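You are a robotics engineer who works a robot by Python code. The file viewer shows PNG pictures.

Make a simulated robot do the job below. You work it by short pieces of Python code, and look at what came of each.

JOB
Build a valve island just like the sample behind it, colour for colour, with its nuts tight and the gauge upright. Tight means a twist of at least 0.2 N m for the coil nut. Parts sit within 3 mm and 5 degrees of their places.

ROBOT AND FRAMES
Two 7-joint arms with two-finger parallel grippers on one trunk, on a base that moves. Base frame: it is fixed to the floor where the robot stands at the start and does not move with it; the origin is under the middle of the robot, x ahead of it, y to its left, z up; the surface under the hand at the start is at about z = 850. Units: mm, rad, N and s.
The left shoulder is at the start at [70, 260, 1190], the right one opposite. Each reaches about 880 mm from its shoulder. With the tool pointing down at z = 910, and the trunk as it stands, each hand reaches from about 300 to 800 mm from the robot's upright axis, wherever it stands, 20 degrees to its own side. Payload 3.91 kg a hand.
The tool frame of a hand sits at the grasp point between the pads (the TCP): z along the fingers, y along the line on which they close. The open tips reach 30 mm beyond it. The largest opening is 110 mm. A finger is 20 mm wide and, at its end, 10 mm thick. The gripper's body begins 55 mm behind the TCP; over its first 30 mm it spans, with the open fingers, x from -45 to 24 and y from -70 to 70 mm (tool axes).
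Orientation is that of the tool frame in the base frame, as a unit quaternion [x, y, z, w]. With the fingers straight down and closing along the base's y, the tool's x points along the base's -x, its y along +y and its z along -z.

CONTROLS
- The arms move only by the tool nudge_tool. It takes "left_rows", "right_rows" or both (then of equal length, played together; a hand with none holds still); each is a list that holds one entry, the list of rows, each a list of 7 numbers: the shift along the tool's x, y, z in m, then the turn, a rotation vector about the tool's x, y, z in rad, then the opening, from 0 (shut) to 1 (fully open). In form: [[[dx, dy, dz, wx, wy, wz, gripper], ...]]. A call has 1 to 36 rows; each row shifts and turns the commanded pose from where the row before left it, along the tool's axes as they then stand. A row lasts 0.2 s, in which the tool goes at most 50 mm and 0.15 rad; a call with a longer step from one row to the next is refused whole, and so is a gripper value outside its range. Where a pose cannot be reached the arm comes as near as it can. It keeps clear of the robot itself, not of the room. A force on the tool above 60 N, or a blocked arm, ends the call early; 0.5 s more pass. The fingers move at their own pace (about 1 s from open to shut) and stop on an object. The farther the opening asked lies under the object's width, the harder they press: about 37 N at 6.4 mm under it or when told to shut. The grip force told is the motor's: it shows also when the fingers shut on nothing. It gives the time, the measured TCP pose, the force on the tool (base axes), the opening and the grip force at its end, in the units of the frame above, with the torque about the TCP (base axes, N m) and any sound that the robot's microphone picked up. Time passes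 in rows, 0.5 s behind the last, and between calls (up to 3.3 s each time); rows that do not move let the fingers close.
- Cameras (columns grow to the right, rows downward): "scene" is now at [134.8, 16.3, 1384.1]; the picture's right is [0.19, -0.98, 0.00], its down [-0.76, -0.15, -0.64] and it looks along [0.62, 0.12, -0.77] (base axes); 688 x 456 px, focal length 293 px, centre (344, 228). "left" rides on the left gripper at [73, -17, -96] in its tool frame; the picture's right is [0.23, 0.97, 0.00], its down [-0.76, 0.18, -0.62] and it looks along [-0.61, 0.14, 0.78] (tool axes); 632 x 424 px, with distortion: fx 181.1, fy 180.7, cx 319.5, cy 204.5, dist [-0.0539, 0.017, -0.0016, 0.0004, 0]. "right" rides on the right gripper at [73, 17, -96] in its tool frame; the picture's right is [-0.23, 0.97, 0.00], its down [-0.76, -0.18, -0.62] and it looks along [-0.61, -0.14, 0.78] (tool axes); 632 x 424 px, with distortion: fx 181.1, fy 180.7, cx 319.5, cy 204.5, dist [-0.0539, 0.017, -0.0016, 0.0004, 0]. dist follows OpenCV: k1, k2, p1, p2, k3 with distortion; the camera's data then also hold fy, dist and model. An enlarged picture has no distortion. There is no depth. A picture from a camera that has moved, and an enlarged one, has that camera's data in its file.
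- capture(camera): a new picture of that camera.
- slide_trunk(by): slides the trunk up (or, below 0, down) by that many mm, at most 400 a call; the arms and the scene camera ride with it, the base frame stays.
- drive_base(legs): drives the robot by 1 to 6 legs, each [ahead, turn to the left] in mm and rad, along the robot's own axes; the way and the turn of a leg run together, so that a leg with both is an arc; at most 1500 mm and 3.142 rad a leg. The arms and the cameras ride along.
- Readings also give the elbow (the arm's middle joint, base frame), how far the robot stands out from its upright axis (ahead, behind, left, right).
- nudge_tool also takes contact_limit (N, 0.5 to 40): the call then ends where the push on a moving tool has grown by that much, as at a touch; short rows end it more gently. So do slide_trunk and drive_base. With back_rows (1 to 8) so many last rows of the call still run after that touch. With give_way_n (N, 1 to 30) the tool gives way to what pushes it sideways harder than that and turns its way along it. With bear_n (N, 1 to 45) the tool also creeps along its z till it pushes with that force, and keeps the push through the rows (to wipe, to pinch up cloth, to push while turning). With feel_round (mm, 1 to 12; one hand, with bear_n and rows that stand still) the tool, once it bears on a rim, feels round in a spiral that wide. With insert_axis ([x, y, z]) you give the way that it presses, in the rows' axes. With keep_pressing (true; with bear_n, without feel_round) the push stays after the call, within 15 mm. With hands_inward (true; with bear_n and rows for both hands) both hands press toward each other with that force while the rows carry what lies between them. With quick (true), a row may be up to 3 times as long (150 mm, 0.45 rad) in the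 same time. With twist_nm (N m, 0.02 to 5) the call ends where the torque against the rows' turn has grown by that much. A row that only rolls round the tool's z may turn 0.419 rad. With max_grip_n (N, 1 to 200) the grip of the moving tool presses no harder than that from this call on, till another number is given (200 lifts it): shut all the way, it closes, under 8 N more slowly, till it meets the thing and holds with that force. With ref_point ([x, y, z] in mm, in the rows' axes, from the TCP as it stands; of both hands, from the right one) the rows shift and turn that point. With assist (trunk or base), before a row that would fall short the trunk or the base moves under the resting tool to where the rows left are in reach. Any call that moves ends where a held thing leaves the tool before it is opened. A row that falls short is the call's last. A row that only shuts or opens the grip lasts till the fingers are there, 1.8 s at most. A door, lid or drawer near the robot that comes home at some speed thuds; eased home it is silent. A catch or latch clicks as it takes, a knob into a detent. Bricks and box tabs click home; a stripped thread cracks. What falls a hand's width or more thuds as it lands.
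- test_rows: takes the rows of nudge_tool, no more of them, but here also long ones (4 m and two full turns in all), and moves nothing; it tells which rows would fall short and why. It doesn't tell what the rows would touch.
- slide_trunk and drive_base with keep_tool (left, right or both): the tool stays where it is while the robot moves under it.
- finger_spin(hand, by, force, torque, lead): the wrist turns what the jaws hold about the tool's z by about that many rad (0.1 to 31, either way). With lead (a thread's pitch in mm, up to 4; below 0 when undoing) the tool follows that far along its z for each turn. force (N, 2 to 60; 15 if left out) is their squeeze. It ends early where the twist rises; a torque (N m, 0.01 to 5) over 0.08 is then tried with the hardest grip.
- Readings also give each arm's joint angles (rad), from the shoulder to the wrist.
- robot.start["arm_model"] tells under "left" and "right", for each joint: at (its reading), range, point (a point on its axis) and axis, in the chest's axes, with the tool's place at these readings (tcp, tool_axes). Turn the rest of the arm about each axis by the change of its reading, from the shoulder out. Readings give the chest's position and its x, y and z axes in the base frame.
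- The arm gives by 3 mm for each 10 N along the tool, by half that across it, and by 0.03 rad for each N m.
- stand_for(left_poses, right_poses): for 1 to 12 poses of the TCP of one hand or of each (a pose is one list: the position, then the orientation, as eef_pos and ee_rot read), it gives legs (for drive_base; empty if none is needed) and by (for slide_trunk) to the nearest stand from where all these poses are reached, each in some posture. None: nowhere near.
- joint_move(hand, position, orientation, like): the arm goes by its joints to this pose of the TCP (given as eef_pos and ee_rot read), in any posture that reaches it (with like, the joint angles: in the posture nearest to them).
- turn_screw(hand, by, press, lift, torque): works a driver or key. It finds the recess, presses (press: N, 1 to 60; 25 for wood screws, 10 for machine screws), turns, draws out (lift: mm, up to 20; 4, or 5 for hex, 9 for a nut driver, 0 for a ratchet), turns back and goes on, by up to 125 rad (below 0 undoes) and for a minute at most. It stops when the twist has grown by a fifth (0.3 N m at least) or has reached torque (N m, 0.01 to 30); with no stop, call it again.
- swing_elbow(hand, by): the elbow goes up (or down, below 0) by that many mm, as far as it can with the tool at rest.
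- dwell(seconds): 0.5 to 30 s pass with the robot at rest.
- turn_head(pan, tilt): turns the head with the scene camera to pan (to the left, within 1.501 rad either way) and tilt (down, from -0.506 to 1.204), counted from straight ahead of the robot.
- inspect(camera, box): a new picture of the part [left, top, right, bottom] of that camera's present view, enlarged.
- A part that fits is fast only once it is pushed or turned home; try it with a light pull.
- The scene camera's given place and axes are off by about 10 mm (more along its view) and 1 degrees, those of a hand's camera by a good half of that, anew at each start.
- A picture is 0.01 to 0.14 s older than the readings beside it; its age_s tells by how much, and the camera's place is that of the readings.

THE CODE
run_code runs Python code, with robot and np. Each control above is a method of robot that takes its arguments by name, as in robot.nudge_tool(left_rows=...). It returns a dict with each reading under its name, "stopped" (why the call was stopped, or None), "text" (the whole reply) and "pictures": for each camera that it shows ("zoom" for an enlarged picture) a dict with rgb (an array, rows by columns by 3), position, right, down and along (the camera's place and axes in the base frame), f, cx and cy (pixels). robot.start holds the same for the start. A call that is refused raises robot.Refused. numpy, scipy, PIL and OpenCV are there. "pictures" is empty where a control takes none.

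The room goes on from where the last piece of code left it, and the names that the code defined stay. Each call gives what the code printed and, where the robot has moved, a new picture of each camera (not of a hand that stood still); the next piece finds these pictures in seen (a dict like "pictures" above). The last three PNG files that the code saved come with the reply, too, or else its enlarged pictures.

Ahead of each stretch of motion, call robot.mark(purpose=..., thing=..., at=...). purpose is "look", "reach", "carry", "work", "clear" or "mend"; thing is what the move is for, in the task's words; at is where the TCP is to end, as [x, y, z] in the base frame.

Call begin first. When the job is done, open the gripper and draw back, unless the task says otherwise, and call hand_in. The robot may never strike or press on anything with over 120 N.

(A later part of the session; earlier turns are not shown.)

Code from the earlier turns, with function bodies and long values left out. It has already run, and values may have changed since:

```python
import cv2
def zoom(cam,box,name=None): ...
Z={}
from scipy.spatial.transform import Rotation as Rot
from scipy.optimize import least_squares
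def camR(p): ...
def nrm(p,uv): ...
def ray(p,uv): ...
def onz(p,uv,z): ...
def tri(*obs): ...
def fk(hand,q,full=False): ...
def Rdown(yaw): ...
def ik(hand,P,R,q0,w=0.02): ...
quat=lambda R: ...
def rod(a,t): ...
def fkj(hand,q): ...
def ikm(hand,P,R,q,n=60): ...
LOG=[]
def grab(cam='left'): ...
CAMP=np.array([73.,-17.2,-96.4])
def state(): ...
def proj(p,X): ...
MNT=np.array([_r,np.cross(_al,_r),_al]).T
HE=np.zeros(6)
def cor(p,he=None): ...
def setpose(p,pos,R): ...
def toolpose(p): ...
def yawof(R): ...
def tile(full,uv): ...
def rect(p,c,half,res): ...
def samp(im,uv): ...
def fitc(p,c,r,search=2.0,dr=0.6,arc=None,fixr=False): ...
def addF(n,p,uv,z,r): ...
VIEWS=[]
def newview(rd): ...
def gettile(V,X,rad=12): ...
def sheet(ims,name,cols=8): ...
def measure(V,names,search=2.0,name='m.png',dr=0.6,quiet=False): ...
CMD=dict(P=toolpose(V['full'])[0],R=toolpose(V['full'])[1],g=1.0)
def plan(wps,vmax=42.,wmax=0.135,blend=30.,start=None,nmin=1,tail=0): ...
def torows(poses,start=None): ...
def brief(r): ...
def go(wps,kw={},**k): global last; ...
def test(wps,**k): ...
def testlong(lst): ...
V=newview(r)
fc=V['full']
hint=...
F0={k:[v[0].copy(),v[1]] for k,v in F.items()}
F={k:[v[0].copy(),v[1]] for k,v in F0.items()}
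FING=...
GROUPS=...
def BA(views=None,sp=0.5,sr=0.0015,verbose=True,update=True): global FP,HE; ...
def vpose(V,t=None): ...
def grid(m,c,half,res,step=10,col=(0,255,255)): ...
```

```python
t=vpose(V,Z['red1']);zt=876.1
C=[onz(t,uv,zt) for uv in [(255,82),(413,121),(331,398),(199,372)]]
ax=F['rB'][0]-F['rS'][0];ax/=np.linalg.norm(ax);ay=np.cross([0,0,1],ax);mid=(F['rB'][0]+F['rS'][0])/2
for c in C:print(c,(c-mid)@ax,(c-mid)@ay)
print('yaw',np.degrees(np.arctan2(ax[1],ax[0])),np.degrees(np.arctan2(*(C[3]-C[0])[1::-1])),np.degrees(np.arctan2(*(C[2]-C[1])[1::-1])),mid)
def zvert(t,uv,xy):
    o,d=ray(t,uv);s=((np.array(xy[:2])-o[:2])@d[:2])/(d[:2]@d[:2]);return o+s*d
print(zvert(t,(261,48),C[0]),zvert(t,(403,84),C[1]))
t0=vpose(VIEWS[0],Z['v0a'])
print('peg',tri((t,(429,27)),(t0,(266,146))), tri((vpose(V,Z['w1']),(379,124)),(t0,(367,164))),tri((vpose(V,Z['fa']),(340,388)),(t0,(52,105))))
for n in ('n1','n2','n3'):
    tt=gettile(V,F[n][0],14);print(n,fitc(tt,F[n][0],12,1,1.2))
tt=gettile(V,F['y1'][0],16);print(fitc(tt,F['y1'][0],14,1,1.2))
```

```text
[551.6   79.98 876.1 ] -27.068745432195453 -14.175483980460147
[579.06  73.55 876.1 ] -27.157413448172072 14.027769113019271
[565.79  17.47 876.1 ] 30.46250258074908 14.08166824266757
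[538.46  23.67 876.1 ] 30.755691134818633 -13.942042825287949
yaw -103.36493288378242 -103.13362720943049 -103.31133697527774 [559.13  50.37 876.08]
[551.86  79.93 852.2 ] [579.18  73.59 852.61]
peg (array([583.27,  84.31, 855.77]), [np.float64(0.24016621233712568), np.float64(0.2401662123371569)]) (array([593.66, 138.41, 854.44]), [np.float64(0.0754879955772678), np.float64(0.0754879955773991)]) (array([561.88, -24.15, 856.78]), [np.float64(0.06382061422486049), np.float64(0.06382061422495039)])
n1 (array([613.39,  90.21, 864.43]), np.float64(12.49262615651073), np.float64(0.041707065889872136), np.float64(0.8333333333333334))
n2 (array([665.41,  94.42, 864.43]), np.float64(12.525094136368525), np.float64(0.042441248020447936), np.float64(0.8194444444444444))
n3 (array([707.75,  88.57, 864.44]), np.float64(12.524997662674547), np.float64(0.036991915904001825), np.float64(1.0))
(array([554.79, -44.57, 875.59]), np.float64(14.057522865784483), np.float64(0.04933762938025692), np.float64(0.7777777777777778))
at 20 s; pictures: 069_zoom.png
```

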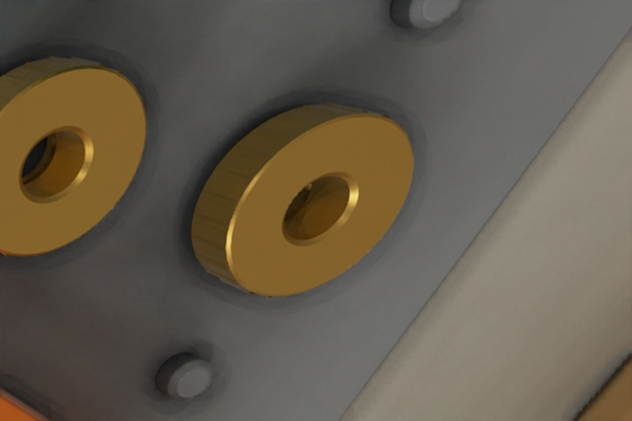

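```python
def camtool():
    return CAMP+MNT@HE[:3],MNT@Rot.from_rotvec(HE[3:]).as_matrix()
def truepose(V):
    if 'pose' in V:pc,Rc=V['pose']
    else:
        c=cor(V['full']);pc,Rc=c['position'],camR(c)
    ct,Rt=camtool();R=Rc@Rt.T;return pc-R@ct,R
def sync(V):
    P,R=truepose(V);print('  sync',P,'yaw %.2f'%yawof(R),'tilt',np.degrees(R[:2,2]),'was',CMD['P']);CMD.update(P=P,R=R)
sync(V)
robot.mark(purpose='reach',thing='red valve',at=[559.1,50.4,890.5])
def run(poses,**kw):
    global last
    rows=torows(poses)
    r=robot.nudge_tool(left_rows=[rows],**kw);last=r;LOG.append(r)
    CMD.update(P=poses[-1][0],R=poses[-1][1],g=poses[-1][2]);brief(r);return r
def shut(poses,g=0.):return poses+[(poses[-1][0],poses[-1][1],g)]
r=run(shut(plan([([559.1,50.4,890.5],-103.3,46)],vmax=28,tail=1)))
V=newview(r);print(toolpose(V['full'])[0])
Z['h']=zoom('left',[265,145,375,220],'a.png')
```

```text
sync [557.51  50.33 964.31] yaw -103.40 tilt [0.06 0.21] was [557.  50. 965.]
t=22.0 P=[558.4, 49.3, 889.3] yaw=-103.4 F=[0.1, 0.3, -0.3] T=[0.01, 0.0, 0.01] w=26.6 g=38.1 q=[1.436, 1.152, -2.124, 1.688, -0.897, -0.124, 1.093] | stopped: None | ["left joints allow a turn about the tool's z of: [4.189, -1.92]"]
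[558.33  51.11 891.11]
at 22 s; pictures: scene, left, a.png
```

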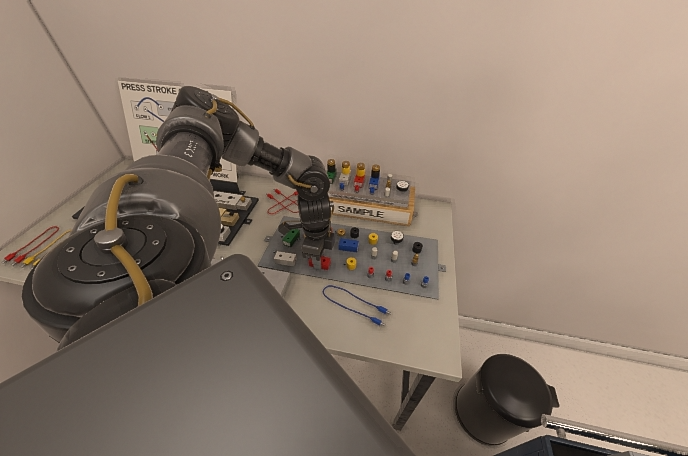

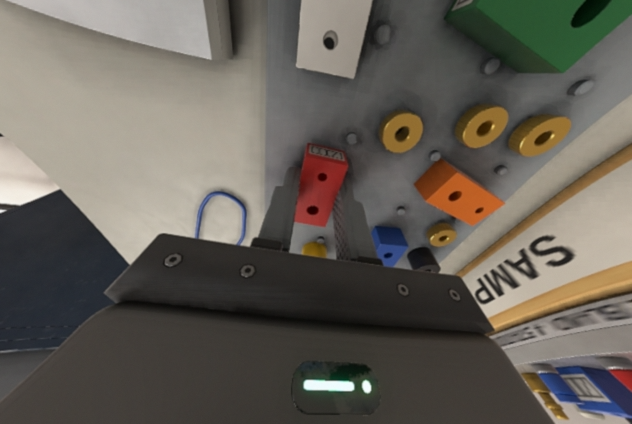

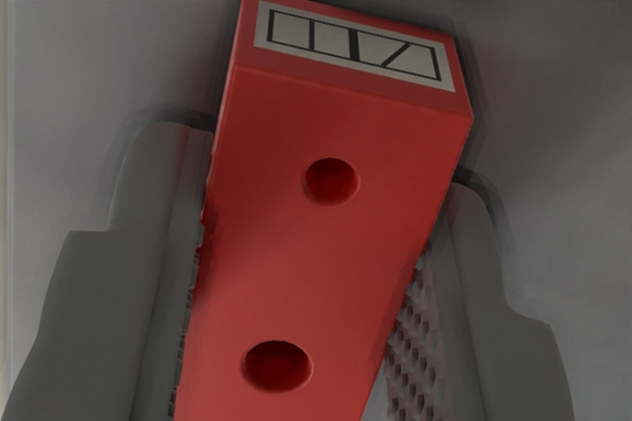

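```python
def fuse(V):
    P1,R1=toolpose(V['full0']);P=(P1+V['P'])/2;R=Rot.from_matrix([R1,V['R']]).mean().as_matrix()
    V['full']=setpose(V['full0'],P+R@CAMP,R@MNT);V['tiles']=[setpose(t,P+R@CAMP,R@MNT) for t in V['tiles']]
for v in VIEWS:v['full0']=v['full'];fuse(v)
def newview(rd):
    full=robot.capture(camera='left')['pictures']['left']
    V=dict(full0=full,tiles=[],obs={},P=np.array(rd['left_eef_pos']),R=Rot.from_quat(rd['left_ee_rot']).as_matrix(),w=rd['left_gripper_width'],id=len(VIEWS))
    fuse(V);VIEWS.append(V);return V
def vpose(V,t=None):
    t=V['full'] if t is None else t
    if 'pose' in V:return setpose(t,*V['pose'])
    c=cor(V['full']);return setpose(t,c['position'],camR(c))
def gettile(V,X,rad=12):
    ring=np.array(X)+rad*np.array([[1,0,0],[-1,0,0],[0,1,0],[0,-1,0],[0,0,0.]]);fc=vpose(V)
    xn=(np.array(X)-fc['position'])@camR(fc)
    if xn[2]<20 or np.hypot(xn[0],xn[1])/xn[2]>2.2:return None
    for t in V['tiles']:
        uv=proj(vpose(V,t),ring)
        if (uv>2).all() and (uv[:,0]<630).all() and (uv[:,1]<419).all():return vpose(V,t)
    uv=proj(fc,X)[0]
    if not(4<uv[0]<628 and 4<uv[1]<420) or V is not VIEWS[-1]:return None
    t=tile(V['full'],uv);V['tiles'].append(t);return vpose(V,t)
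def visible(V,n):
    fc=vpose(V);X=F[n][0];xn=(X-fc['position'])@camR(fc)
    if xn[2]<20 or np.hypot(xn[0],xn[1])/xn[2]>2.0:return False
    u,v=proj(fc,X)[0];d=X-fc['position']
    return 12<u<620 and 10<v<225+0.09*(u-160) and -d[2]/np.linalg.norm(d)>0.5
# outer edges of the nuts are the cleaner features
for n in('n1','n2','n3','n4'):
    F[n+'o']=[F[n][0]-[0,0,0.0],12.5]
GROUPS['nuto']=['n1o','n2o','n3o','n4o']
F['n4o'][0]=F['n4'][0].copy()
for v in VIEWS[:2]:measure(v,['n1o','n2o','n3o','n4o'],search=1,dr=0,quiet=True)
measure(V,[n for n in F if visible(V,n) and n[0]!='r'],search=2,dr=0)
DIST=[(c+'B',c+'S',30.) for c in 'rwgbo']+[('fr1','fb2',150.)]
```

```text
wS [565.16 134.69 876.08] d [-0.53  0.24] r 3.21 rms 0.03 sh 0.83 
oB [660.74  49.21 876.09] d [ 0.24 -0.69] r 4.62 rms 0.04 sh 0.82 
oS [687.67  35.1  876.08] d [ 0.48 -0.89] r 3.09 rms 0.05 sh 0.89 
n1 [613.3   90.06 864.43] d [-0.1  -0.31] r 4.43 rms 0.02 sh 0.94 
n2 [665.68  94.32 864.43] d [ 0.39 -0.3 ] r 4.43 rms 0.02 sh 0.93 
n3 [708.33  88.27 864.44] d [ 0.79 -0.42] r 4.40 rms 0.04 sh 0.86 
n4 [684.93 -12.29 864.45] d [ 0.41 -1.26] r 4.32 rms 0.06 sh 0.76 
n1o [613.35  89.98 864.43] d [-0.04 -0.39] r 12.65 rms 0.03 sh 0.75 
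n2o [665.94  94.22 864.43] d [ 0.66 -0.4 ] r 12.70 rms 0.04 sh 0.94 
n3o [708.7   88.15 864.44] d [ 1.16 -0.53] r 12.69 rms 0.05 sh 0.97 
n4o [685.21 -12.64 864.45] d [ 0.69 -1.61] r 12.73 rms 0.08 sh 0.89
at 22 s; pictures: m.png
```

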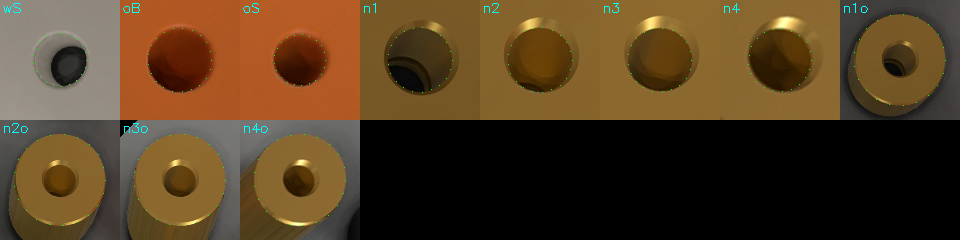

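```python
def BA(views=None,sp=0.45,sr=0.0015,verbose=True):
    global HE,FP
    views=[v for v in (views or VIEWS) if len(v['obs'])>0]
    names=sorted({n for v in views for n in v['obs'] if n in F});ix={n:i for i,n in enumerate(names)};nv=len(views)
    gs=[[ix[n] for n in g if n in ix] for g in GROUPS.values()];gs=[g for g in gs if len(g)>1]
    ds=[(ix[a],ix[b],d) for a,b,d in DIST if a in ix and b in ix]
    X0=np.array([F[n][0] for n in names])
    dat=[(camR(v['full']),np.array(v['full']['position']),np.array([ix[n] for n in v['obs'] if n in ix],int),np.array([o['x'] for n,o in v['obs'].items() if n in ix]).reshape(-1,2)) for v in views]
    vi=np.concatenate([np.full(len(d[2]),k) for k,d in enumerate(dat)]);pi=np.concatenate([d[2] for d in dat]);ob=np.concatenate([d[3] for d in dat])
    R0=np.array([d[0] for d in dat]);P0=np.array([d[1] for d in dat])
    dist0=np.linalg.norm(X0[pi]-P0[vi],axis=1);sg=np.hypot(0.0003,0.06/dist0)*np.sqrt(1+(ob**2).sum(1))
    fo=np.array([x[0] for x in FING]);fs=np.array([x[1:] for x in FING],float)
    def f(x,det=False):
        he=x[:6]*[1,1,1,.001,.001,.001];fp=x[6:9];dv=x[9:9+6*nv].reshape(nv,6);X=x[9+6*nv:].reshape(-1,3);dR=Rot.from_rotvec(he[3:]).as_matrix()
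        Rc=Rot.from_rotvec(dv[:,3:]*.001).as_matrix()@R0@dR;pc=P0+R0@he[:3]+dv[:,:3]
        Xc=np.einsum('ni,nij->nj',X[pi]-pc[vi],Rc[vi]);e=Xc[:,:2]/Xc[:,2:]-ob
        if det:return [(pc[k],Rc[k],(e*Xc[:,2:])[vi==k]) for k in range(nv)]
        Y=(np.c_[fs[:,0]*fp[0],fs[:,1]*(fs[:,2]/2+fp[1]),np.full(len(fs),fp[2])]-(CAMP+MNT@he[:3]))@(MNT@dR)
        res=[(e/sg[:,None]).ravel(),((Y[:,:2]/Y[:,2:]-fo)/0.003).ravel(),(fp-[10,1,30])/[.7,.7,.5],he[:3]/5,he[3:]/0.01,(dv[:,:3]/sp).ravel(),(dv[:,3:]*.001/sr).ravel(),(X[:,2]-X0[:,2])/30]
        for g in gs:res.append((X[g,2]-X[g,2].mean())/0.12)
        res.append(np.array([(np.linalg.norm(X[a]-X[b])-d)/0.12 for a,b,d in ds]))
        return np.concatenate(res)
    x0=np.r_[HE/[1,1,1,.001,.001,.001],10,1,30,np.concatenate([v.get('dv',np.zeros(6)) for v in views]),X0.ravel()]
    s=least_squares(f,x0,loss='soft_l1',f_scale=2.0,max_nfev=60)
    cov=np.linalg.pinv(s.jac.T@s.jac);sd=np.sqrt(np.diag(cov));x=s.x
    HE=x[:6]*[1,1,1,.001,.001,.001];FP=x[6:9]
    for n,X in zip(names,x[9+6*nv:].reshape(-1,3)):F[n][0]=X.copy()
    per=f(x,True)
    for k,(v,d,pr) in enumerate(zip(views,x[9:9+6*nv].reshape(nv,6),per)):
        v['dv']=d.copy();v['pose']=pr[:2]
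        if verbose is True or k>=nv-int(verbose):print('view',v['id'],len(pr[2]),'rms mm %.3f'%np.sqrt((pr[2]**2).mean()),'max',[n for n in v['obs'] if n in ix][np.abs(pr[2]).max(1).argmax()],'%.2f'%np.abs(pr[2]).max(),'dpose',d)
    print('cam in tool',CAMP+MNT@x[:3],'rot mrad',x[3:6],'sd',sd[:6],'finger',x[6:9])
    return s
s=BA()
print({n:F[n][0].round(2).tolist() for n in('rB','rS','n1','n1o','y1','fr1')})
P,R=truepose(V);print(P,yawof(R))
def inhand(V,X,r,search=1.5,dr=0,arc=None,show=None):
    t=gettile(V,X,r+search+1);c,r_,rms,sh=fitc(t,X,r,search,dr,arc)
    P,R=truepose(V);h=R.T@(c-P);print('  held: world',c,'r %.2f rms %.2f sh %.2f'%(r_,rms,sh),'tool',h)
    if show is not None:
        half=r+4;res=2*half/239;m=cv2.resize(rect(t,c,half,res).copy(),(240,240))
        for a in np.arange(0,6.28,0.2):cv2.circle(m,(int(119.5+np.cos(a)*r_/res+.5),int(119.5+np.sin(a)*r_/res+.5)),1,(0,255,0),-1)
        show.append(m)
    return h,c,r_
ims=[];hB=inhand(V,F['rB'][0],4.65,show=ims)[0];hS=inhand(V,F['rS'][0],3.2,show=ims)[0];sheet(ims,'m.png')
print(np.linalg.norm(hB-hS))
```

```text
view 0 23 rms mm 0.056 max y1 0.21 dpose [-0.09 -0.16 -0.45  0.61  0.37 -0.59]
view 1 17 rms mm 0.033 max y1 0.15 dpose [0.02 0.3  0.47 0.42 0.7  0.29]
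view 2 11 rms mm 0.012 max n4 0.02 dpose [ 0.07 -0.13 -0.03 -0.53  0.05  0.34]
cam in tool [ 74.93 -15.88 -92.67] rot mrad [-2.6   1.23 -4.41] sd [0.43 0.42 0.92 1.41 2.84 2.92] finger [ 9.59  1.02 29.98]
{'rB': [555.11, 36.3, 877.91], 'rS': [562.06, 65.5, 877.9], 'n1': [612.58, 90.68, 866.49], 'n1o': [612.45, 90.74, 866.85], 'y1': [554.05, -43.22, 877.4], 'fr1': [521.74, -97.17, 887.94]}
[558.45  50.03 890.22] -103.38469153859391
  held: world [555.1   36.36 877.91] r 4.68 rms 0.06 sh 0.72 tool [-14.02  -0.09  12.37]
  held: world [562.17  65.62 877.9 ] r 3.19 rms 0.04 sh 0.71 tool [16.07  0.01 12.26]
30.09895159096288
at 22 s; pictures: m.png
```

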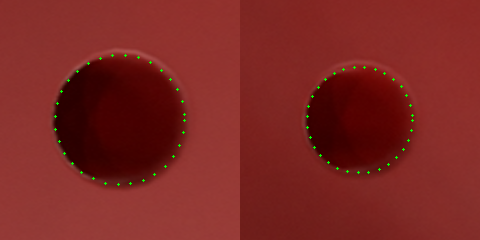

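```python
sync(V)
robot.mark(purpose='carry',thing='red valve',at=[499,305,912])
r=run(plan([([558,52,945],-103.4,None),([525,205,1002],-42,None)],blend=30))
V=newview(r)
```

```text
sync [558.45  50.03 890.22] yaw -103.38 tilt [-0.06 -0.23] was [559.1  50.4 890.5]
t=24.8 P=[525.4, 206.2, 1003.3] yaw=-41.9 F=[0.7, 0.7, -0.9] T=[0.0, -0.02, 0.0] w=26.6 g=36.7 q=[1.628, 1.707, -1.913, 2.004, -1.311, -0.129, 1.941] | stopped: None | ["left joints allow a turn about the tool's z of: [4.887, -1.047]"]
at 25 s; pictures: scene, left
```

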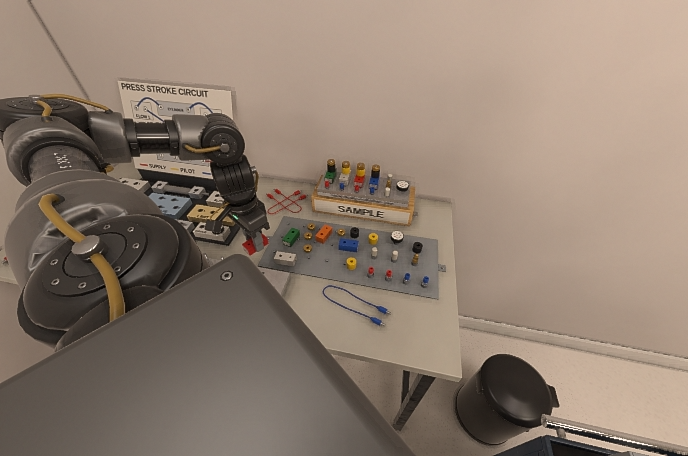

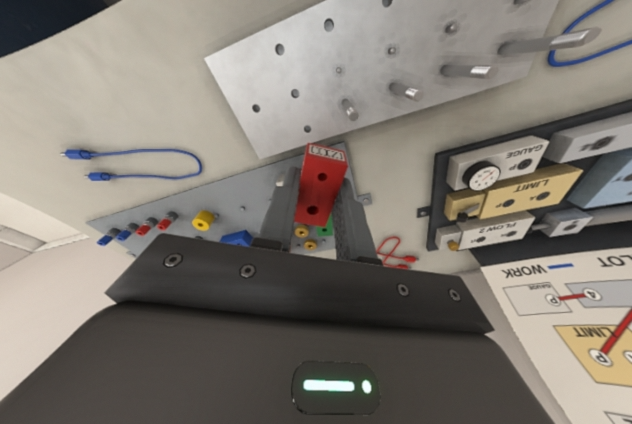

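```python
fc=vpose(V)
# triangulate with the first picture (taken before the drive) for first guesses
l3=cor(Z['l3'])
for n,a,b in [('G',(256,108),(106,48)),('P',(295,93),(193,103)),('SB',(307,129),(163,193)),('F4',(329,25),(319,55)),('st4',(353,116),(266,211)),('st3',(414,96),(357,265)),('st2',(493,72),(437,314))]:
    print(n,tri((fc,a),(l3,b)))
Z['ma']=zoom('left',[240,30,360,140],'a.png')
Z['mb']=zoom('left',[325,40,430,125],'b.png')
Z['mc']=zoom('left',[430,15,610,100],'c.png')
```

```text
G (array([461.16, 165.04, 880.05]), [np.float64(0.02384112740074004), np.float64(0.023841127400825123)])
P (array([469.76, 209.88, 880.2 ]), [np.float64(0.07971821006193994), np.float64(0.07971821006202588)])
SB (array([506.75, 202.73, 882.36]), [np.float64(0.2421484537532511), np.float64(0.2421484537532331)])
F4 (array([440.71, 263.63, 884.13]), [np.float64(0.17270484926900084), np.float64(0.17270484926888796)])
st4 (array([502.43, 251.33, 940.55]), [np.float64(0.21063887250659488), np.float64(0.21063887250658195)])
st3 (array([511.79, 299.96, 937.87]), [np.float64(1.1787877741491004), np.float64(1.1787877741491928)])
st2 (array([520.67, 347.18, 944.8 ]), [np.float64(0.5772225978848428), np.float64(0.5772225978849943)])
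at 25 s; pictures: a.png, b.png, c.png
```

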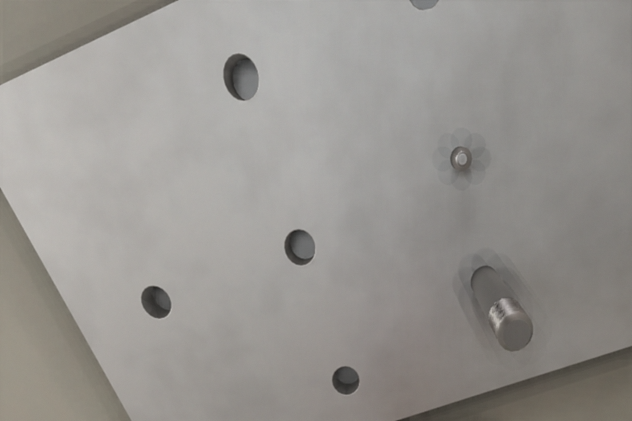

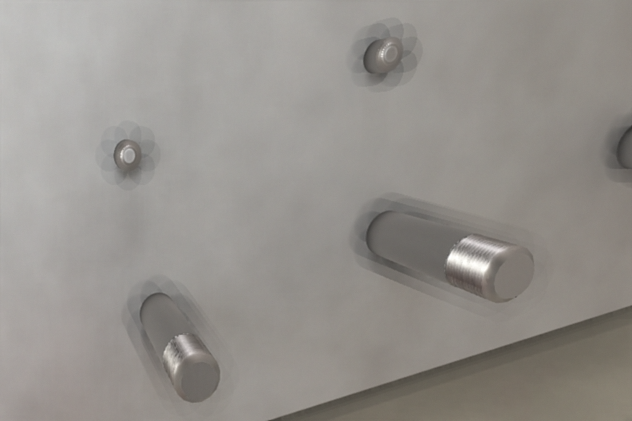

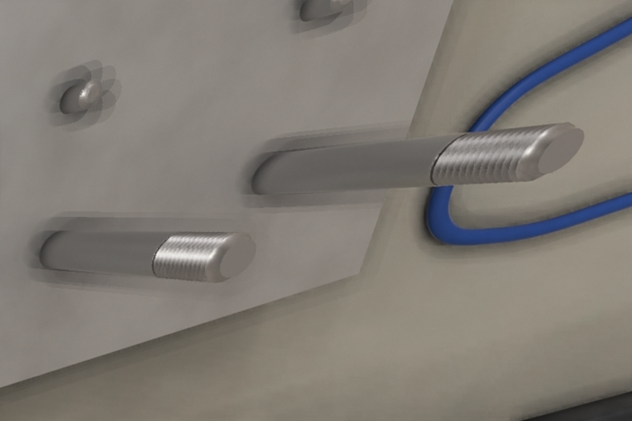

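```python
ta,tb,tc=[vpose(V,Z[k]) for k in('ma','mb','mc')]
ZM=880.
for n,uv in [('SF',(241,77)),('P',(300,247)),('G',(156,302)),('SB',(345,380))]:addF(n,ta,uv,ZM,4.5)
addF('F4',fc,(329.5,25),ZM,4.5)
addF('st4',tb,(199,381),942,2.9);addF('st3',tb,(514,273),942,2.9);addF('st2',tc,(237,257),942,2.9)
addF('p4',tb,(129.5,155),888,1.3);addF('p3',tb,(390,53),888,1.3)
GROUPS['man']=['SF','P','G','SB','F4','F3','F2','F1'];GROUPS['stud']=['st1','st2','st3','st4']
measure(V,['SF','P','G','SB','F4','st4','st3','st2','y1','n1o'],search=1.2,dr=0.4)
for n,uv in (('b4',(157,313)),('b3',(390,237))):print(n,onz(tb,uv,ZM))
print(F['p4'],F['p3'])
```

```text
SF [433.32 216.89 880.  ] d [ 0.1  -0.02] r 4.35 rms 0.03 sh 1.00 
P [470.34 209.74 880.  ] d [ 0.13 -0.1 ] r 4.31 rms 0.03 sh 1.00 
G [461.62 164.86 880.  ] d [ 0.12 -0.03] r 4.30 rms 0.02 sh 1.00 
SB [507.41 202.52 880.  ] d [0.37 0.08] r 4.27 rms 0.03 sh 1.00 
F4 [440.47 264.02 880.  ] d [-0.18 -0.51] r 4.35 rms 0.04 sh 1.00 
st4 [503.26 252.15 942.  ] d [0.28 0.07] r 3.10 rms 0.05 sh 0.67 
st3 [512.53 301.07 942.  ] d [ 0.56 -0.05] r 2.98 rms 0.04 sh 0.75 
st2 [522.06 350.04 942.  ] d [0.38 0.15] r 2.96 rms 0.03 sh 0.79 
y1 [555.4  -45.19 877.4 ] d [ 1.35 -1.97] r 4.43 rms 0.10 sh 1.00 
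n1o [613.    90.29 866.85] d [ 0.55 -0.45] r 12.10 rms 9.00 sh 0.00 BAD
b4 [502.84 251.88 880.  ]
b3 [513.53 301.49 880.  ]
[array([473.48, 257.78, 888.  ]), 1.3] [array([482.85, 306.44, 888.  ]), 1.3]
at 25 s; pictures: m.png
```

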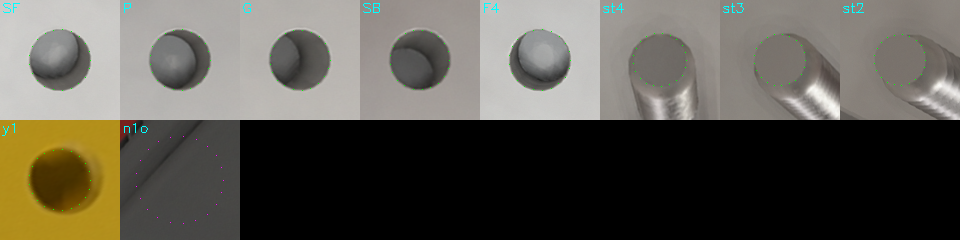

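```python
V['obs'].pop('y1',None);V['obs'].pop('st4',None)
sync(V)
r=run(plan([([498.8,303.8,989],-11,None)]))
V=newview(r)
u=np.array([np.sin(np.radians(11)),np.cos(np.radians(11)),0])
for i in (1,2,3):F['F%d'%i]=[F['F4'][0]+50*(4-i)*u,4.3]
F['st1']=[F['st2'][0]+50*u,2.9]
for n in GROUPS['man']:F[n][1]=4.3
measure(V,['SF','P','G','SB','F4','F3','F2','F1','st4','st2','st1'],search=2.5,dr=0)
```

```text
sync [ 525.97  206.48 1003.53] yaw -41.97 tilt [ 0.19 -0.09] was [ 525.  205. 1002.]
t=26.7 P=[498.9, 301.4, 988.4] yaw=-11.4 F=[-0.5, -0.1, -1.0] T=[-0.02, 0.03, -0.01] w=26.6 g=36.8 q=[1.536, 1.929, -1.925, 1.95, -1.21, -0.133, 2.189] | stopped: None | ["left joints allow a turn about the tool's z of: [5.236, -0.698]"]
SF [431.8  216.57 880.  ] d [-1.42 -0.34] r 4.29 rms 0.02 sh 1.00 
P [468.66 209.53 880.  ] d [-1.56 -0.31] r 4.25 rms 0.03 sh 1.00 
G [460.01 164.94 880.  ] d [-1.49  0.05] r 4.26 rms 0.02 sh 1.00 
SB [505.47 202.39 880.  ] d [-1.56 -0.05] r 4.22 rms 0.03 sh 1.00 
F4 [438.8  263.53 880.  ] d [-1.84 -1.  ] r 4.30 rms 0.04 sh 1.00 
F3 [448.18 311.96 880.  ] d [-2.   -1.65] r 4.28 rms 0.02 sh 1.00 
F2 [457.5  360.36 880.  ] d [-2.22 -2.33] r 4.26 rms 0.03 sh 1.00 
F1 [466.85 408.77 880.  ] d [-2.42 -3.01] r 4.22 rms 0.04 sh 1.00 
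st4 [501.19 251.4  942.  ] d [-1.79 -0.68] r 2.95 rms 0.03 sh 0.99 
st2 [519.96 348.75 942.  ] d [-1.72 -1.13] r 2.95 rms 0.04 sh 0.64 
st1 [529.33 397.35 942.  ] d [-1.88 -1.62] r 2.92 rms 0.03 sh 0.83
at 27 s; pictures: scene, left, m.png
```

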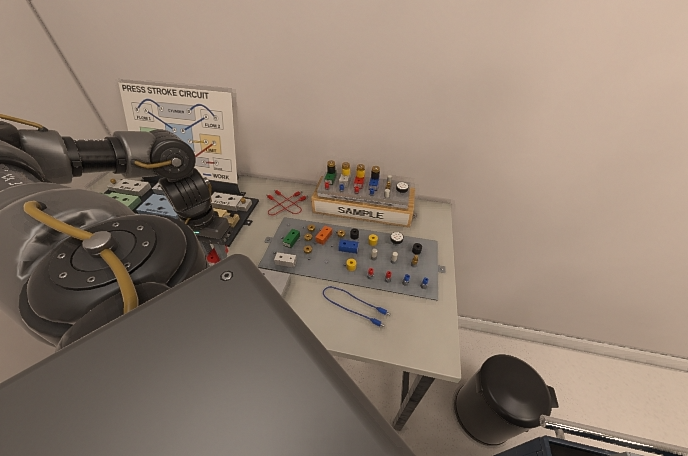

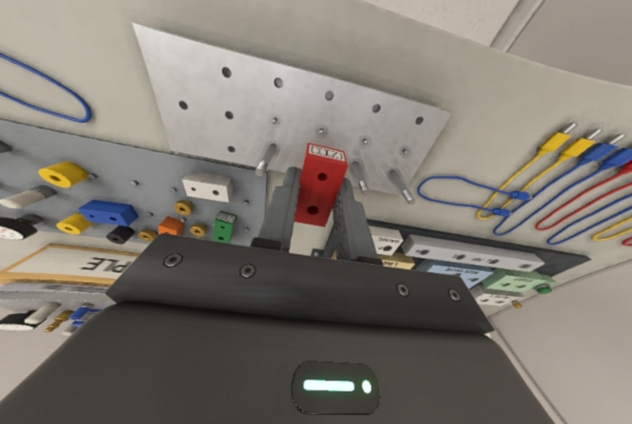

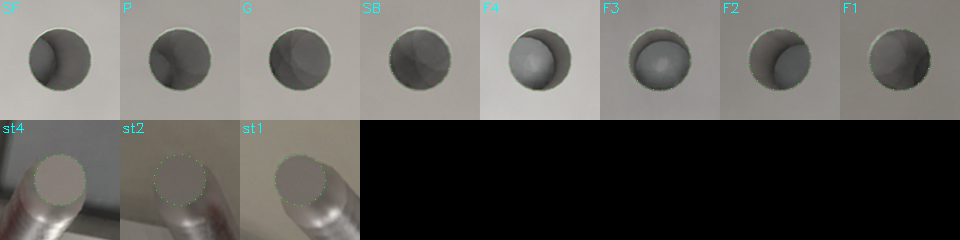

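```python
s=BA()
for n in GROUPS['man']+GROUPS['stud']:print(n,F[n][0])
print(np.linalg.norm(F['F1'][0]-F['F4'][0])/3,np.linalg.norm(F['st1'][0]-F['st4'][0])/3,np.linalg.norm(F['SF'][0]-F['SB'][0])/2,np.linalg.norm(F['G'][0]-F['P'][0]))
P,R=truepose(V);print(P,yawof(R))
ims=[];inhand(V,P+R@hB,4.65,show=ims);inhand(V,P+R@hS,3.2,show=ims);sheet(ims,'m.png')
Z['h2']=zoom('left',[270,110,375,180],'a.png')
```

```text
view 0 23 rms mm 0.056 max y1 0.21 dpose [-0.16 -0.14 -0.46  0.77  0.71 -0.57]
view 1 17 rms mm 0.033 max y1 0.15 dpose [0.07 0.29 0.47 0.39 0.57 0.31]
view 2 11 rms mm 0.013 max n1o 0.02 dpose [ 0.1  -0.14 -0.01 -0.52 -0.08  0.37]
view 3 7 rms mm 0.016 max G 0.04 dpose [-0.34 -0.3  -0.44 -0.54  0.82  0.7 ]
view 4 11 rms mm 0.013 max G 0.04 dpose [ 0.34  0.3   0.44  0.24 -0.91 -0.37]
cam in tool [ 74.69 -16.02 -92.35] rot mrad [-2.73  2.6  -6.7 ] sd [0.4  0.42 0.89 1.38 2.65 2.68] finger [ 9.55  0.92 29.96]
SF [432.84 215.88 878.16]
P [470.08 208.82 878.15]
G [461.47 163.71 878.13]
SB [507.33 201.68 878.15]
F4 [439.84 263.28 878.14]
F3 [449.18 312.22 878.15]
F2 [458.48 361.13 878.15]
F1 [467.8  410.04 878.15]
st1 [530.56 398.37 941.24]
st2 [521.24 349.43 941.24]
st3 [511.92 300.5  941.24]
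st4 [502.55 251.34 941.24]
49.79906336652282 49.89373414763448 37.915267622129605 45.931594985585484
[499.52 302.41 989.18] -11.375653750465062
  held: world [513.02 299.69 976.82] r 4.48 rms 0.05 sh 0.78 tool [-13.77  -0.08  12.37]
  held: world [483.71 305.58 976.93] r 3.11 rms 0.03 sh 0.74 tool [16.13 -0.08 12.25]
at 27 s; pictures: m.png, a.png
```

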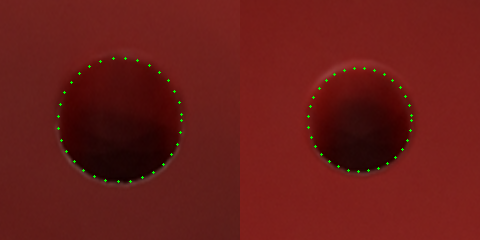

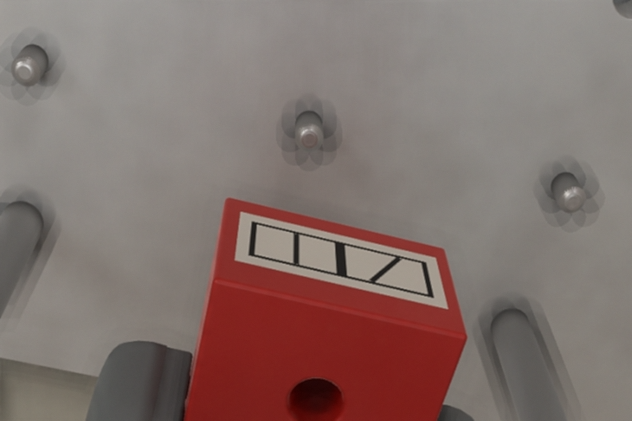

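```python
DIST+=[('F1','F4',150.),('F2','F3',50.),('st1','st4',150.),('SF','SB',76.),('G','P',46.)]
s=BA(verbose=1)
def manyaw():
    d=(F['F1'][0]-F['F4'][0])+(F['st1'][0]-F['st4'][0]);return -np.degrees(np.arctan2(d[0],d[1]))
MY=manyaw();ex=np.array([np.cos(np.radians(MY)),np.sin(np.radians(MY)),0]);ey=np.cross([0,0,1],ex)
c0=np.mean([F['st%d'%i][0]-50*(4-i)*ey for i in (1,2,4)],0)
ST={i:c0+50*(4-i)*ey for i in (1,2,3,4)};ZM=F['P'][0][2];print(MY,ST,ZM,F['rB'][0])
P,R=truepose(V)
hB=inhand(V,P+R@hB,4.55)[0];hS=inhand(V,P+R@hS,3.15)[0]
def valvepose(hB,hS,i):
    "tool yaw and xy that put the held valve on station i"
    d=hB-hS;a=np.degrees(np.arctan2(*(Rdown(0)@d)[1::-1]));yaw=(MY-a+200)%360-200
    R=Rdown(yaw);P=ST[i]-15*ex-R@((hB+hS)/2);return P[:2],yaw
xy,yaw=valvepose(hB,hS,3);zs=ZM+24+hB[2];print(xy,yaw,zs)
sync(V)
robot.mark(purpose='carry',thing='red valve',at=[*xy,zs])
poses=plan([([*xy,984],yaw,None),([*xy,zs-2.5],yaw,None)],vmax=5,blend=2)
r=run(poses,contact_limit=8)
```

```text
view 4 11 rms mm 0.012 max G 0.04 dpose [ 0.32  0.35  0.46  0.67 -0.8  -0.38]
cam in tool [ 74.66 -16.1  -92.35] rot mrad [-2.6   3.17 -6.53] sd [0.37 0.42 0.88 1.36 2.49 2.64] finger [ 9.55  0.92 29.96]
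-10.797840390470451 {1: array([530.75, 398.73, 940.98]), 2: array([521.38, 349.62, 940.98]), 3: array([512.01, 300.51, 940.98]), 4: array([502.65, 251.39, 940.98])} 877.4776001660813 [555.16  36.1  877.63]
  held: world [512.97 299.77 976.83] r 4.48 rms 0.05 sh 0.78 tool [-13.76  -0.1   12.37]
  held: world [483.68 305.66 976.94] r 3.11 rms 0.03 sh 0.74 tool [16.12 -0.1  12.25]
[498.46 303.19] -10.809687836650227 913.8457694513181
  sync [499.49 302.5  989.19] yaw -11.38 tilt [0.07 0.37] was [498.8 303.8 989. ]
t=30.7 P=[497.2, 301.7, 914.5] yaw=-10.7 F=[1.7, -0.4, 3.6] T=[0.02, -0.24, 0.04] w=26.6 g=37.0 q=[1.532, 1.82, -2.241, 1.833, -0.876, -0.157, 2.155] | stopped: None | ["left joints allow a turn about the tool's z of: [5.236, -0.873]"]
at 31 s; pictures: scene, left
```

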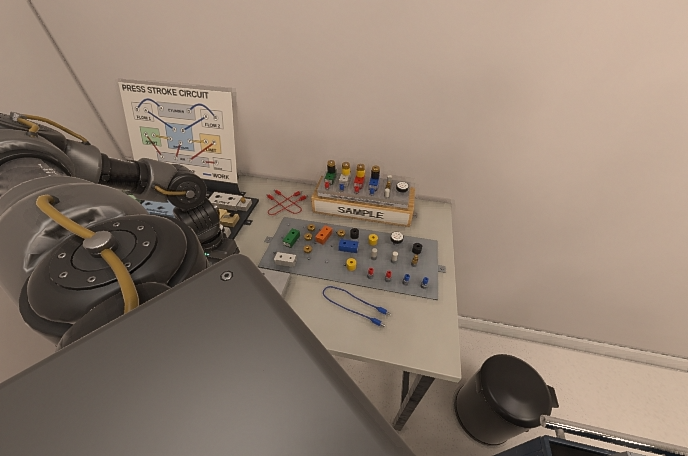

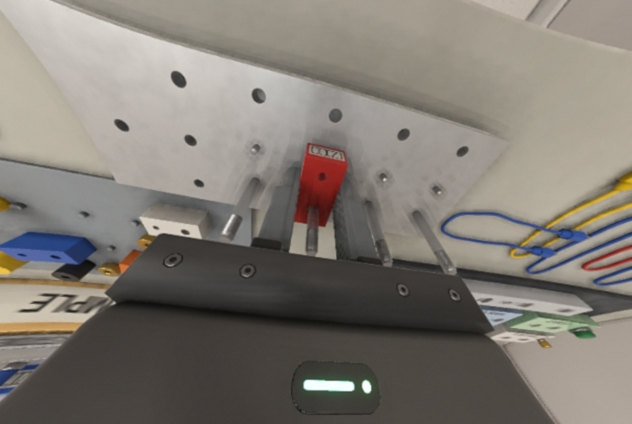

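```python
MAN=GROUPS['man']
def pnp(V,sp=0.6,sr=0.002):
    "pose of this view against the fixed map"
    ns=[n for n in V['obs'] if n in F];c=cor(V['full']);R0,P0=camR(c),c['position']
    if not ns:return
    X=np.array([F[n][0] for n in ns]);ob=np.array([V['obs'][n]['x'] for n in ns]);sg=np.hypot(0.0003,0.1/np.linalg.norm(X-P0,axis=1))*np.sqrt(1+(ob**2).sum(1))
    def f(x):
        Xc=(X-P0-x[:3])@(Rot.from_rotvec(x[3:]*.001).as_matrix()@R0)
        return np.r_[((Xc[:,:2]/Xc[:,2:]-ob)/sg[:,None]).ravel(),x[:3]/sp,x[3:]*.001/sr]
    s=least_squares(f,np.zeros(6),loss='soft_l1',f_scale=2.);x=s.x;V['dv']=x
    V['pose']=(P0+x[:3],Rot.from_rotvec(x[3:]*.001).as_matrix()@R0)
    print('  pnp',len(ns),'d',x,'res sigma rms %.2f max %.1f %s'%(np.sqrt(np.mean(s.fun[:-6]**2)),np.abs(s.fun[:-6]).max(),ns[np.abs(s.fun[:-6]).argmax()//2]))
V=newview(r);measure(V,MAN,search=2.5,dr=0,quiet=True);pnp(V)
P,R=truepose(V);print(P,yawof(R),np.degrees(R[:2,2]))
inhand(V,P+R@hS,3.15);print('pin at',ST[3]-30*ex)
Z['h2']=zoom('left',[270,120,375,190],'a.png')
```

```text
pnp 8 d [ 0.58  0.18  0.05 -1.08 -0.88 -0.1 ] res sigma rms 0.20 max 0.4 P
[497.76 302.78 913.98] -10.66620193428572 [ 0.1  -0.18]
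  held: world [481.75 305.64 901.69] r 3.15 rms 0.05 sh 0.75 tool [16.29 -0.12 12.25]
pin at [482.54 306.13 940.98]
at 31 s; pictures: m.png, a.png
```

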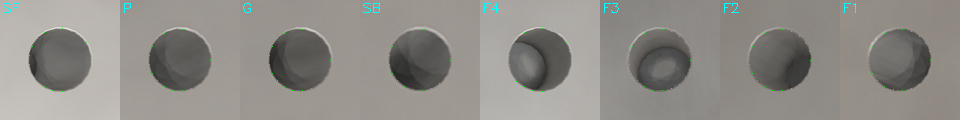

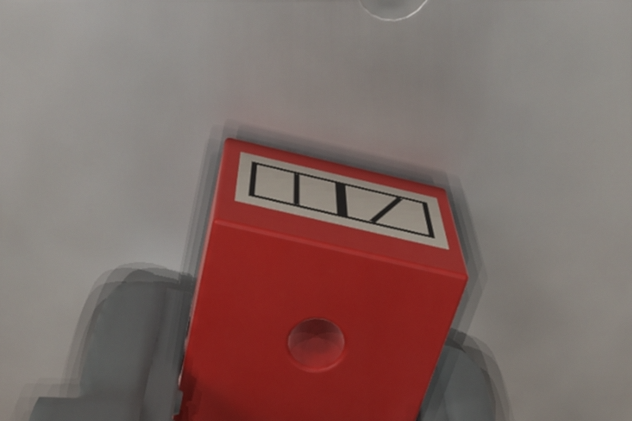

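```python
def vinfo(c):
    d=F[c+'B'][0]-F[c+'S'][0];return (F[c+'B'][0]+F[c+'S'][0])/2,np.degrees(np.arctan2(d[1],d[0]))
def release(w,thing):
    robot.mark(purpose='clear',thing=thing,at=[float(x) for x in CMD['P']])
    return run([(CMD['P'].copy(),CMD['R'],w/110.)])
for c in 'gwb':print(c,vinfo(c))
for n in('rB','rS'):F[n+'_old']=F[n]
m,yw=vinfo('g');g=np.array([m[0],m[1],890.5])
release(44,'red valve')
robot.mark(purpose='reach',thing='green valve',at=g.tolist())
P=CMD['P']
poses=plan([([P[0],P[1],1000],None,44),([g[0],g[1],960],yw,44),(g,yw,44)],blend=22)
for p in poses:print(p[0],round(yawof(p[1]),1))
r=run(shut(poses+[poses[-1]]))
V=newview(r);measure(V,[n for n in F if n[0] in 'nok' and visible(V,n)],search=2.5,dr=0,quiet=True);pnp(V)
P,R=truepose(V);print(P,yawof(R),'cmd',CMD['P'])
ims=[];hB=inhand(V,F['gB'][0],4.6,show=ims)[0];hS=inhand(V,F['gS'][0],3.15,show=ims)[0];sheet(ims,'a.png')
```

```text
g (array([652.76, 147.28, 877.62]), np.float64(-22.154797463598346))
w (array([567.28, 149.23, 877.62]), np.float64(80.64482722578657))
b (array([625.25, -36.32, 877.62]), np.float64(81.08139832260882))
t=31.7 P=[497.3, 302.2, 914.0] yaw=-10.7 F=[-0.1, -1.3, 0.3] T=[0.05, 0.0, 0.02] w=43.8 g=0.1 q=[1.531, 1.82, -2.241, 1.833, -0.874, -0.159, 2.155] | stopped: None | ["left joints allow a turn about the tool's z of: [5.236, -0.873]"]
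[498.46 303.19 924.56] -10.8
[498.46 303.19 953.4 ] -10.8
[501.49 300.13 992.47] -10.8
[528.6  272.73 992.19] -13.0
[556.32 244.73 985.  ] -15.1
[584.03 216.73 977.82] -17.1
[611.75 188.72 970.63] -19.1
[639.45 160.73 963.36] -21.2
[652.76 147.28 932.55] -22.2
[652.76 147.28 903.72] -22.2
[652.76 147.28 890.5 ] -22.2
t=35.4 P=[652.6, 147.4, 890.6] yaw=-21.8 F=[0.5, -0.2, 0.0] T=[-0.01, 0.0, -0.01] w=27.2 g=37.0 q=[1.3, 1.239, -1.976, 1.276, -0.913, 0.103, 2.098] | stopped: None | ["left joints allow a turn about the tool's z of: [5.236, -0.873]"]
  pnp 4 d [-1.01  0.18 -0.47  0.92  1.69  0.31] res sigma rms 0.30 max 0.5 n1o
[651.84 147.82 890.44] -21.75163096534508 cmd [652.76 147.28 890.5 ]
  held: world [667.32 141.49 877.62] r 4.55 rms 0.04 sh 0.74 tool [-16.81  -0.07  12.72]
  held: world [639.42 152.72 877.63] r 3.15 rms 0.04 sh 0.82 tool [13.26  0.03 12.9 ]
at 35 s; pictures: scene, left, m.png, a.png
```

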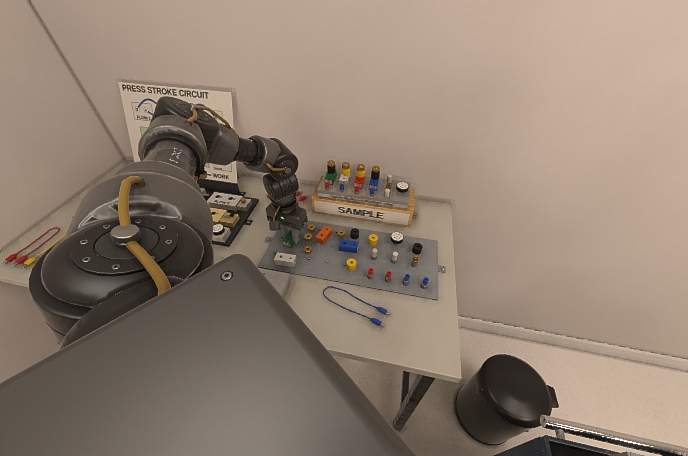

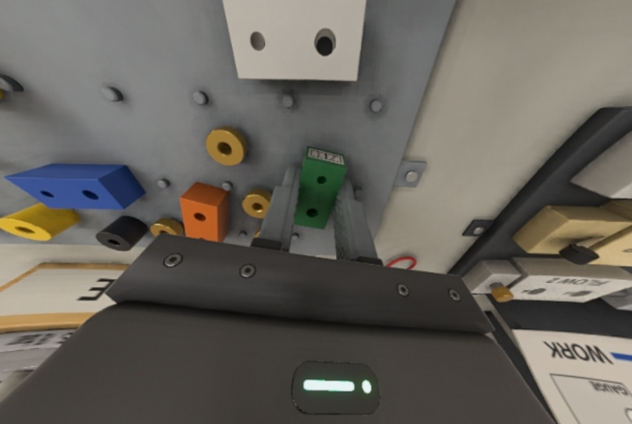

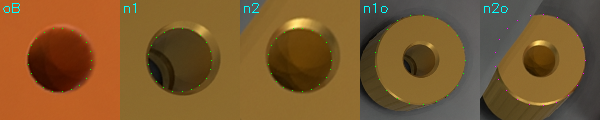

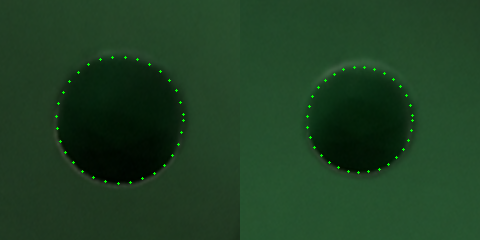

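```python
measure(V,['wB','wS','bB','bS'],search=1.5,dr=0.3)
def locate(V,names=None,search=2.5):
    measure(V,names or [n for n in MAN if visible(V,n)],search=search,dr=0,quiet=True);pnp(V)
    P,R=truepose(V);print('  true',P,'yaw %.2f'%yawof(R),'tilt',np.degrees(R[:2,2]),'true-cmd',P-CMD['P']);return P,R
def carry_valve(i,thing):
    xy,yaw=valvepose(hB,hS,i);zs=ZM+24+hB[2]
    robot.mark(purpose='carry',thing=thing,at=[*xy,zs])
    P=CMD['P'];zh=ST[i][2]+24+hB[2]+11;d=xy-P[:2];d/=np.linalg.norm(d);y0=yawof(CMD['R'])
    poses=plan([([P[0],P[1],945],None,None),([*(P[:2]+d*70),zh+10],y0+(yaw-y0)*0.3,None),([*xy,zh],yaw,None)],blend=30)
    return run(poses)
r=carry_valve(1,'green valve')
V=newview(r);P,R=locate(V)
ims=[];hB=inhand(V,P+R@hB,4.55,show=ims)[0];hS=inhand(V,P+R@hS,3.15,show=ims)[0];sheet(ims,'a.png');print(ST[1])
```

```text
wB [569.5  163.85 877.63] d [-0.22 -0.18] r 4.70 rms 0.05 sh 0.85 
wS [564.7  134.18 877.62] d [-0.15 -0.25] r 3.24 rms 0.03 sh 1.00 
bB [627.61 -21.42 877.62] d [0.04 0.08] r 4.53 rms 0.07 sh 0.88 
bS [622.96 -51.07 877.62] d [0.04 0.06] r 3.04 rms 0.07 sh 0.79 
t=38.2 P=[512.7, 401.6, 990.3] yaw=-10.6 F=[0.7, 0.0, -0.8] T=[-0.01, 0.02, 0.01] w=26.6 g=37.6 q=[1.511, 2.039, -1.897, 1.679, -1.192, -0.009, 1.841] | stopped: None | ["left joints allow a turn about the tool's z of: [5.061, -1.222]"]
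  pnp 8 d [-0.29 -0.04 -0.51  0.67 -0.03  0.39] res sigma rms 0.24 max 0.5 SB
  true [512.4  402.22 989.58] yaw -10.51 tilt [-0.23 -0.24] true-cmd [-1.88  0.33  0.88]
  held: world [528.85 399.04 976.81] r 4.56 rms 0.04 sh 0.76 tool [-16.8   -0.06  12.72]
  held: world [499.25 404.63 976.72] r 3.14 rms 0.04 sh 0.82 tool [13.32  0.03 12.9 ]
[530.75 398.73 940.98]
at 38 s; pictures: scene, left, m.png, a.png
```

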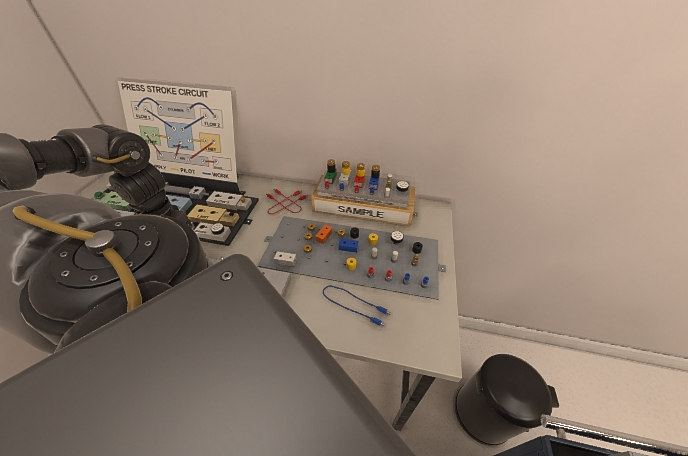

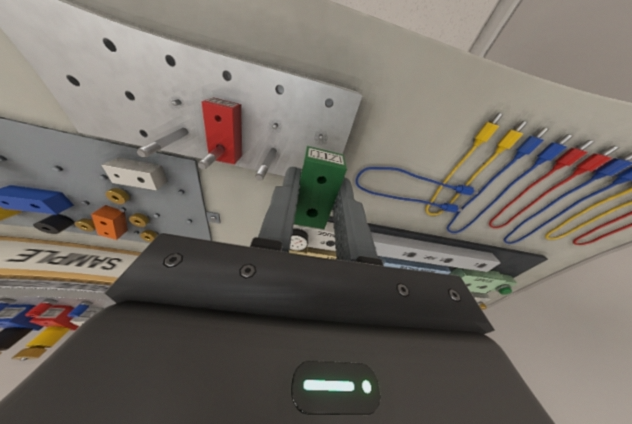

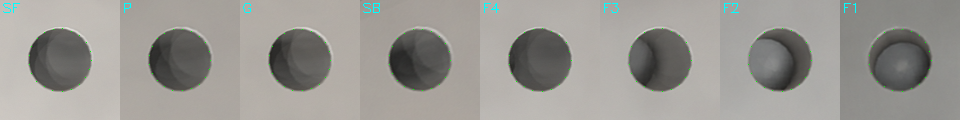

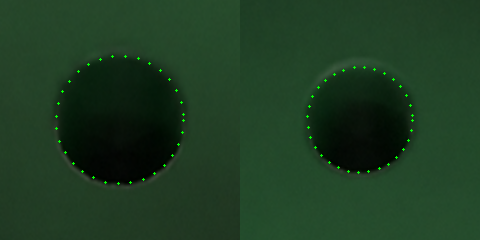

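```python
CMD['P']=CMD['P']+np.array([-1.0,0.25,-0.3])
def aim(V):
    "function from a wanted true pose to the pose to command, by the error seen in this view"
    P,R=truepose(V);dP=P-CMD['P'];dR=R@CMD['R'].T
    return lambda p,yaw:(np.array(p,float)-dP,dR.T@Rdown(yaw))
def seat_valve(i):
    xy,yaw=valvepose(hB,hS,i);zs=ZM+24+hB[2];a=aim(V);P,R=truepose(V)
    poses=plan([(*a([*xy,P[2]-5],yaw),None),(*a([*xy,zs-2.5],yaw),None)],vmax=5,blend=2)
    print('seat z',zs);return run(poses,contact_limit=8)
r=seat_valve(1)
V=newview(r);P,R=locate(V);inhand(V,P+R@hS,3.15);print('pin at',ST[1]-30*ex)
Z['h2']=zoom('left',[270,120,375,190],'a.png')
```

```text
seat z 914.1928480893816
t=42.6 P=[514.8, 400.7, 912.7] yaw=-10.6 F=[-0.2, -0.5, 0.1] T=[0.02, 0.01, 0.0] w=26.6 g=36.7 q=[1.669, 1.951, -2.279, 1.548, -0.955, -0.019, 1.812] | stopped: stopped in row 18 (left hand): the force on the tool changed by as much as was asked; the commanded pose now lies on the row's line, as far along as the tool got | ["left joints allow a turn about the tool's z of: [5.061, -1.396]", "stopped in row 18 (left hand): the force on the tool changed by as much as was asked; the commanded pose now lies on the row's line, as far along as the tool got"]
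  pnp 6 d [ 0.07  0.52  0.03  0.28 -0.07  0.82] res sigma rms 0.16 max 0.3 SB
  true [515.34 401.89 913.58] yaw -10.51 tilt [-0.17 -0.2 ] true-cmd [0.16 0.09 3.07]
  held: world [502.23 404.31 900.71] r 3.18 rms 0.05 sh 0.85 tool [13.31  0.04 12.9 ]
pin at [501.28 404.36 940.98]
at 43 s; pictures: scene, left, m.png, a.png
```

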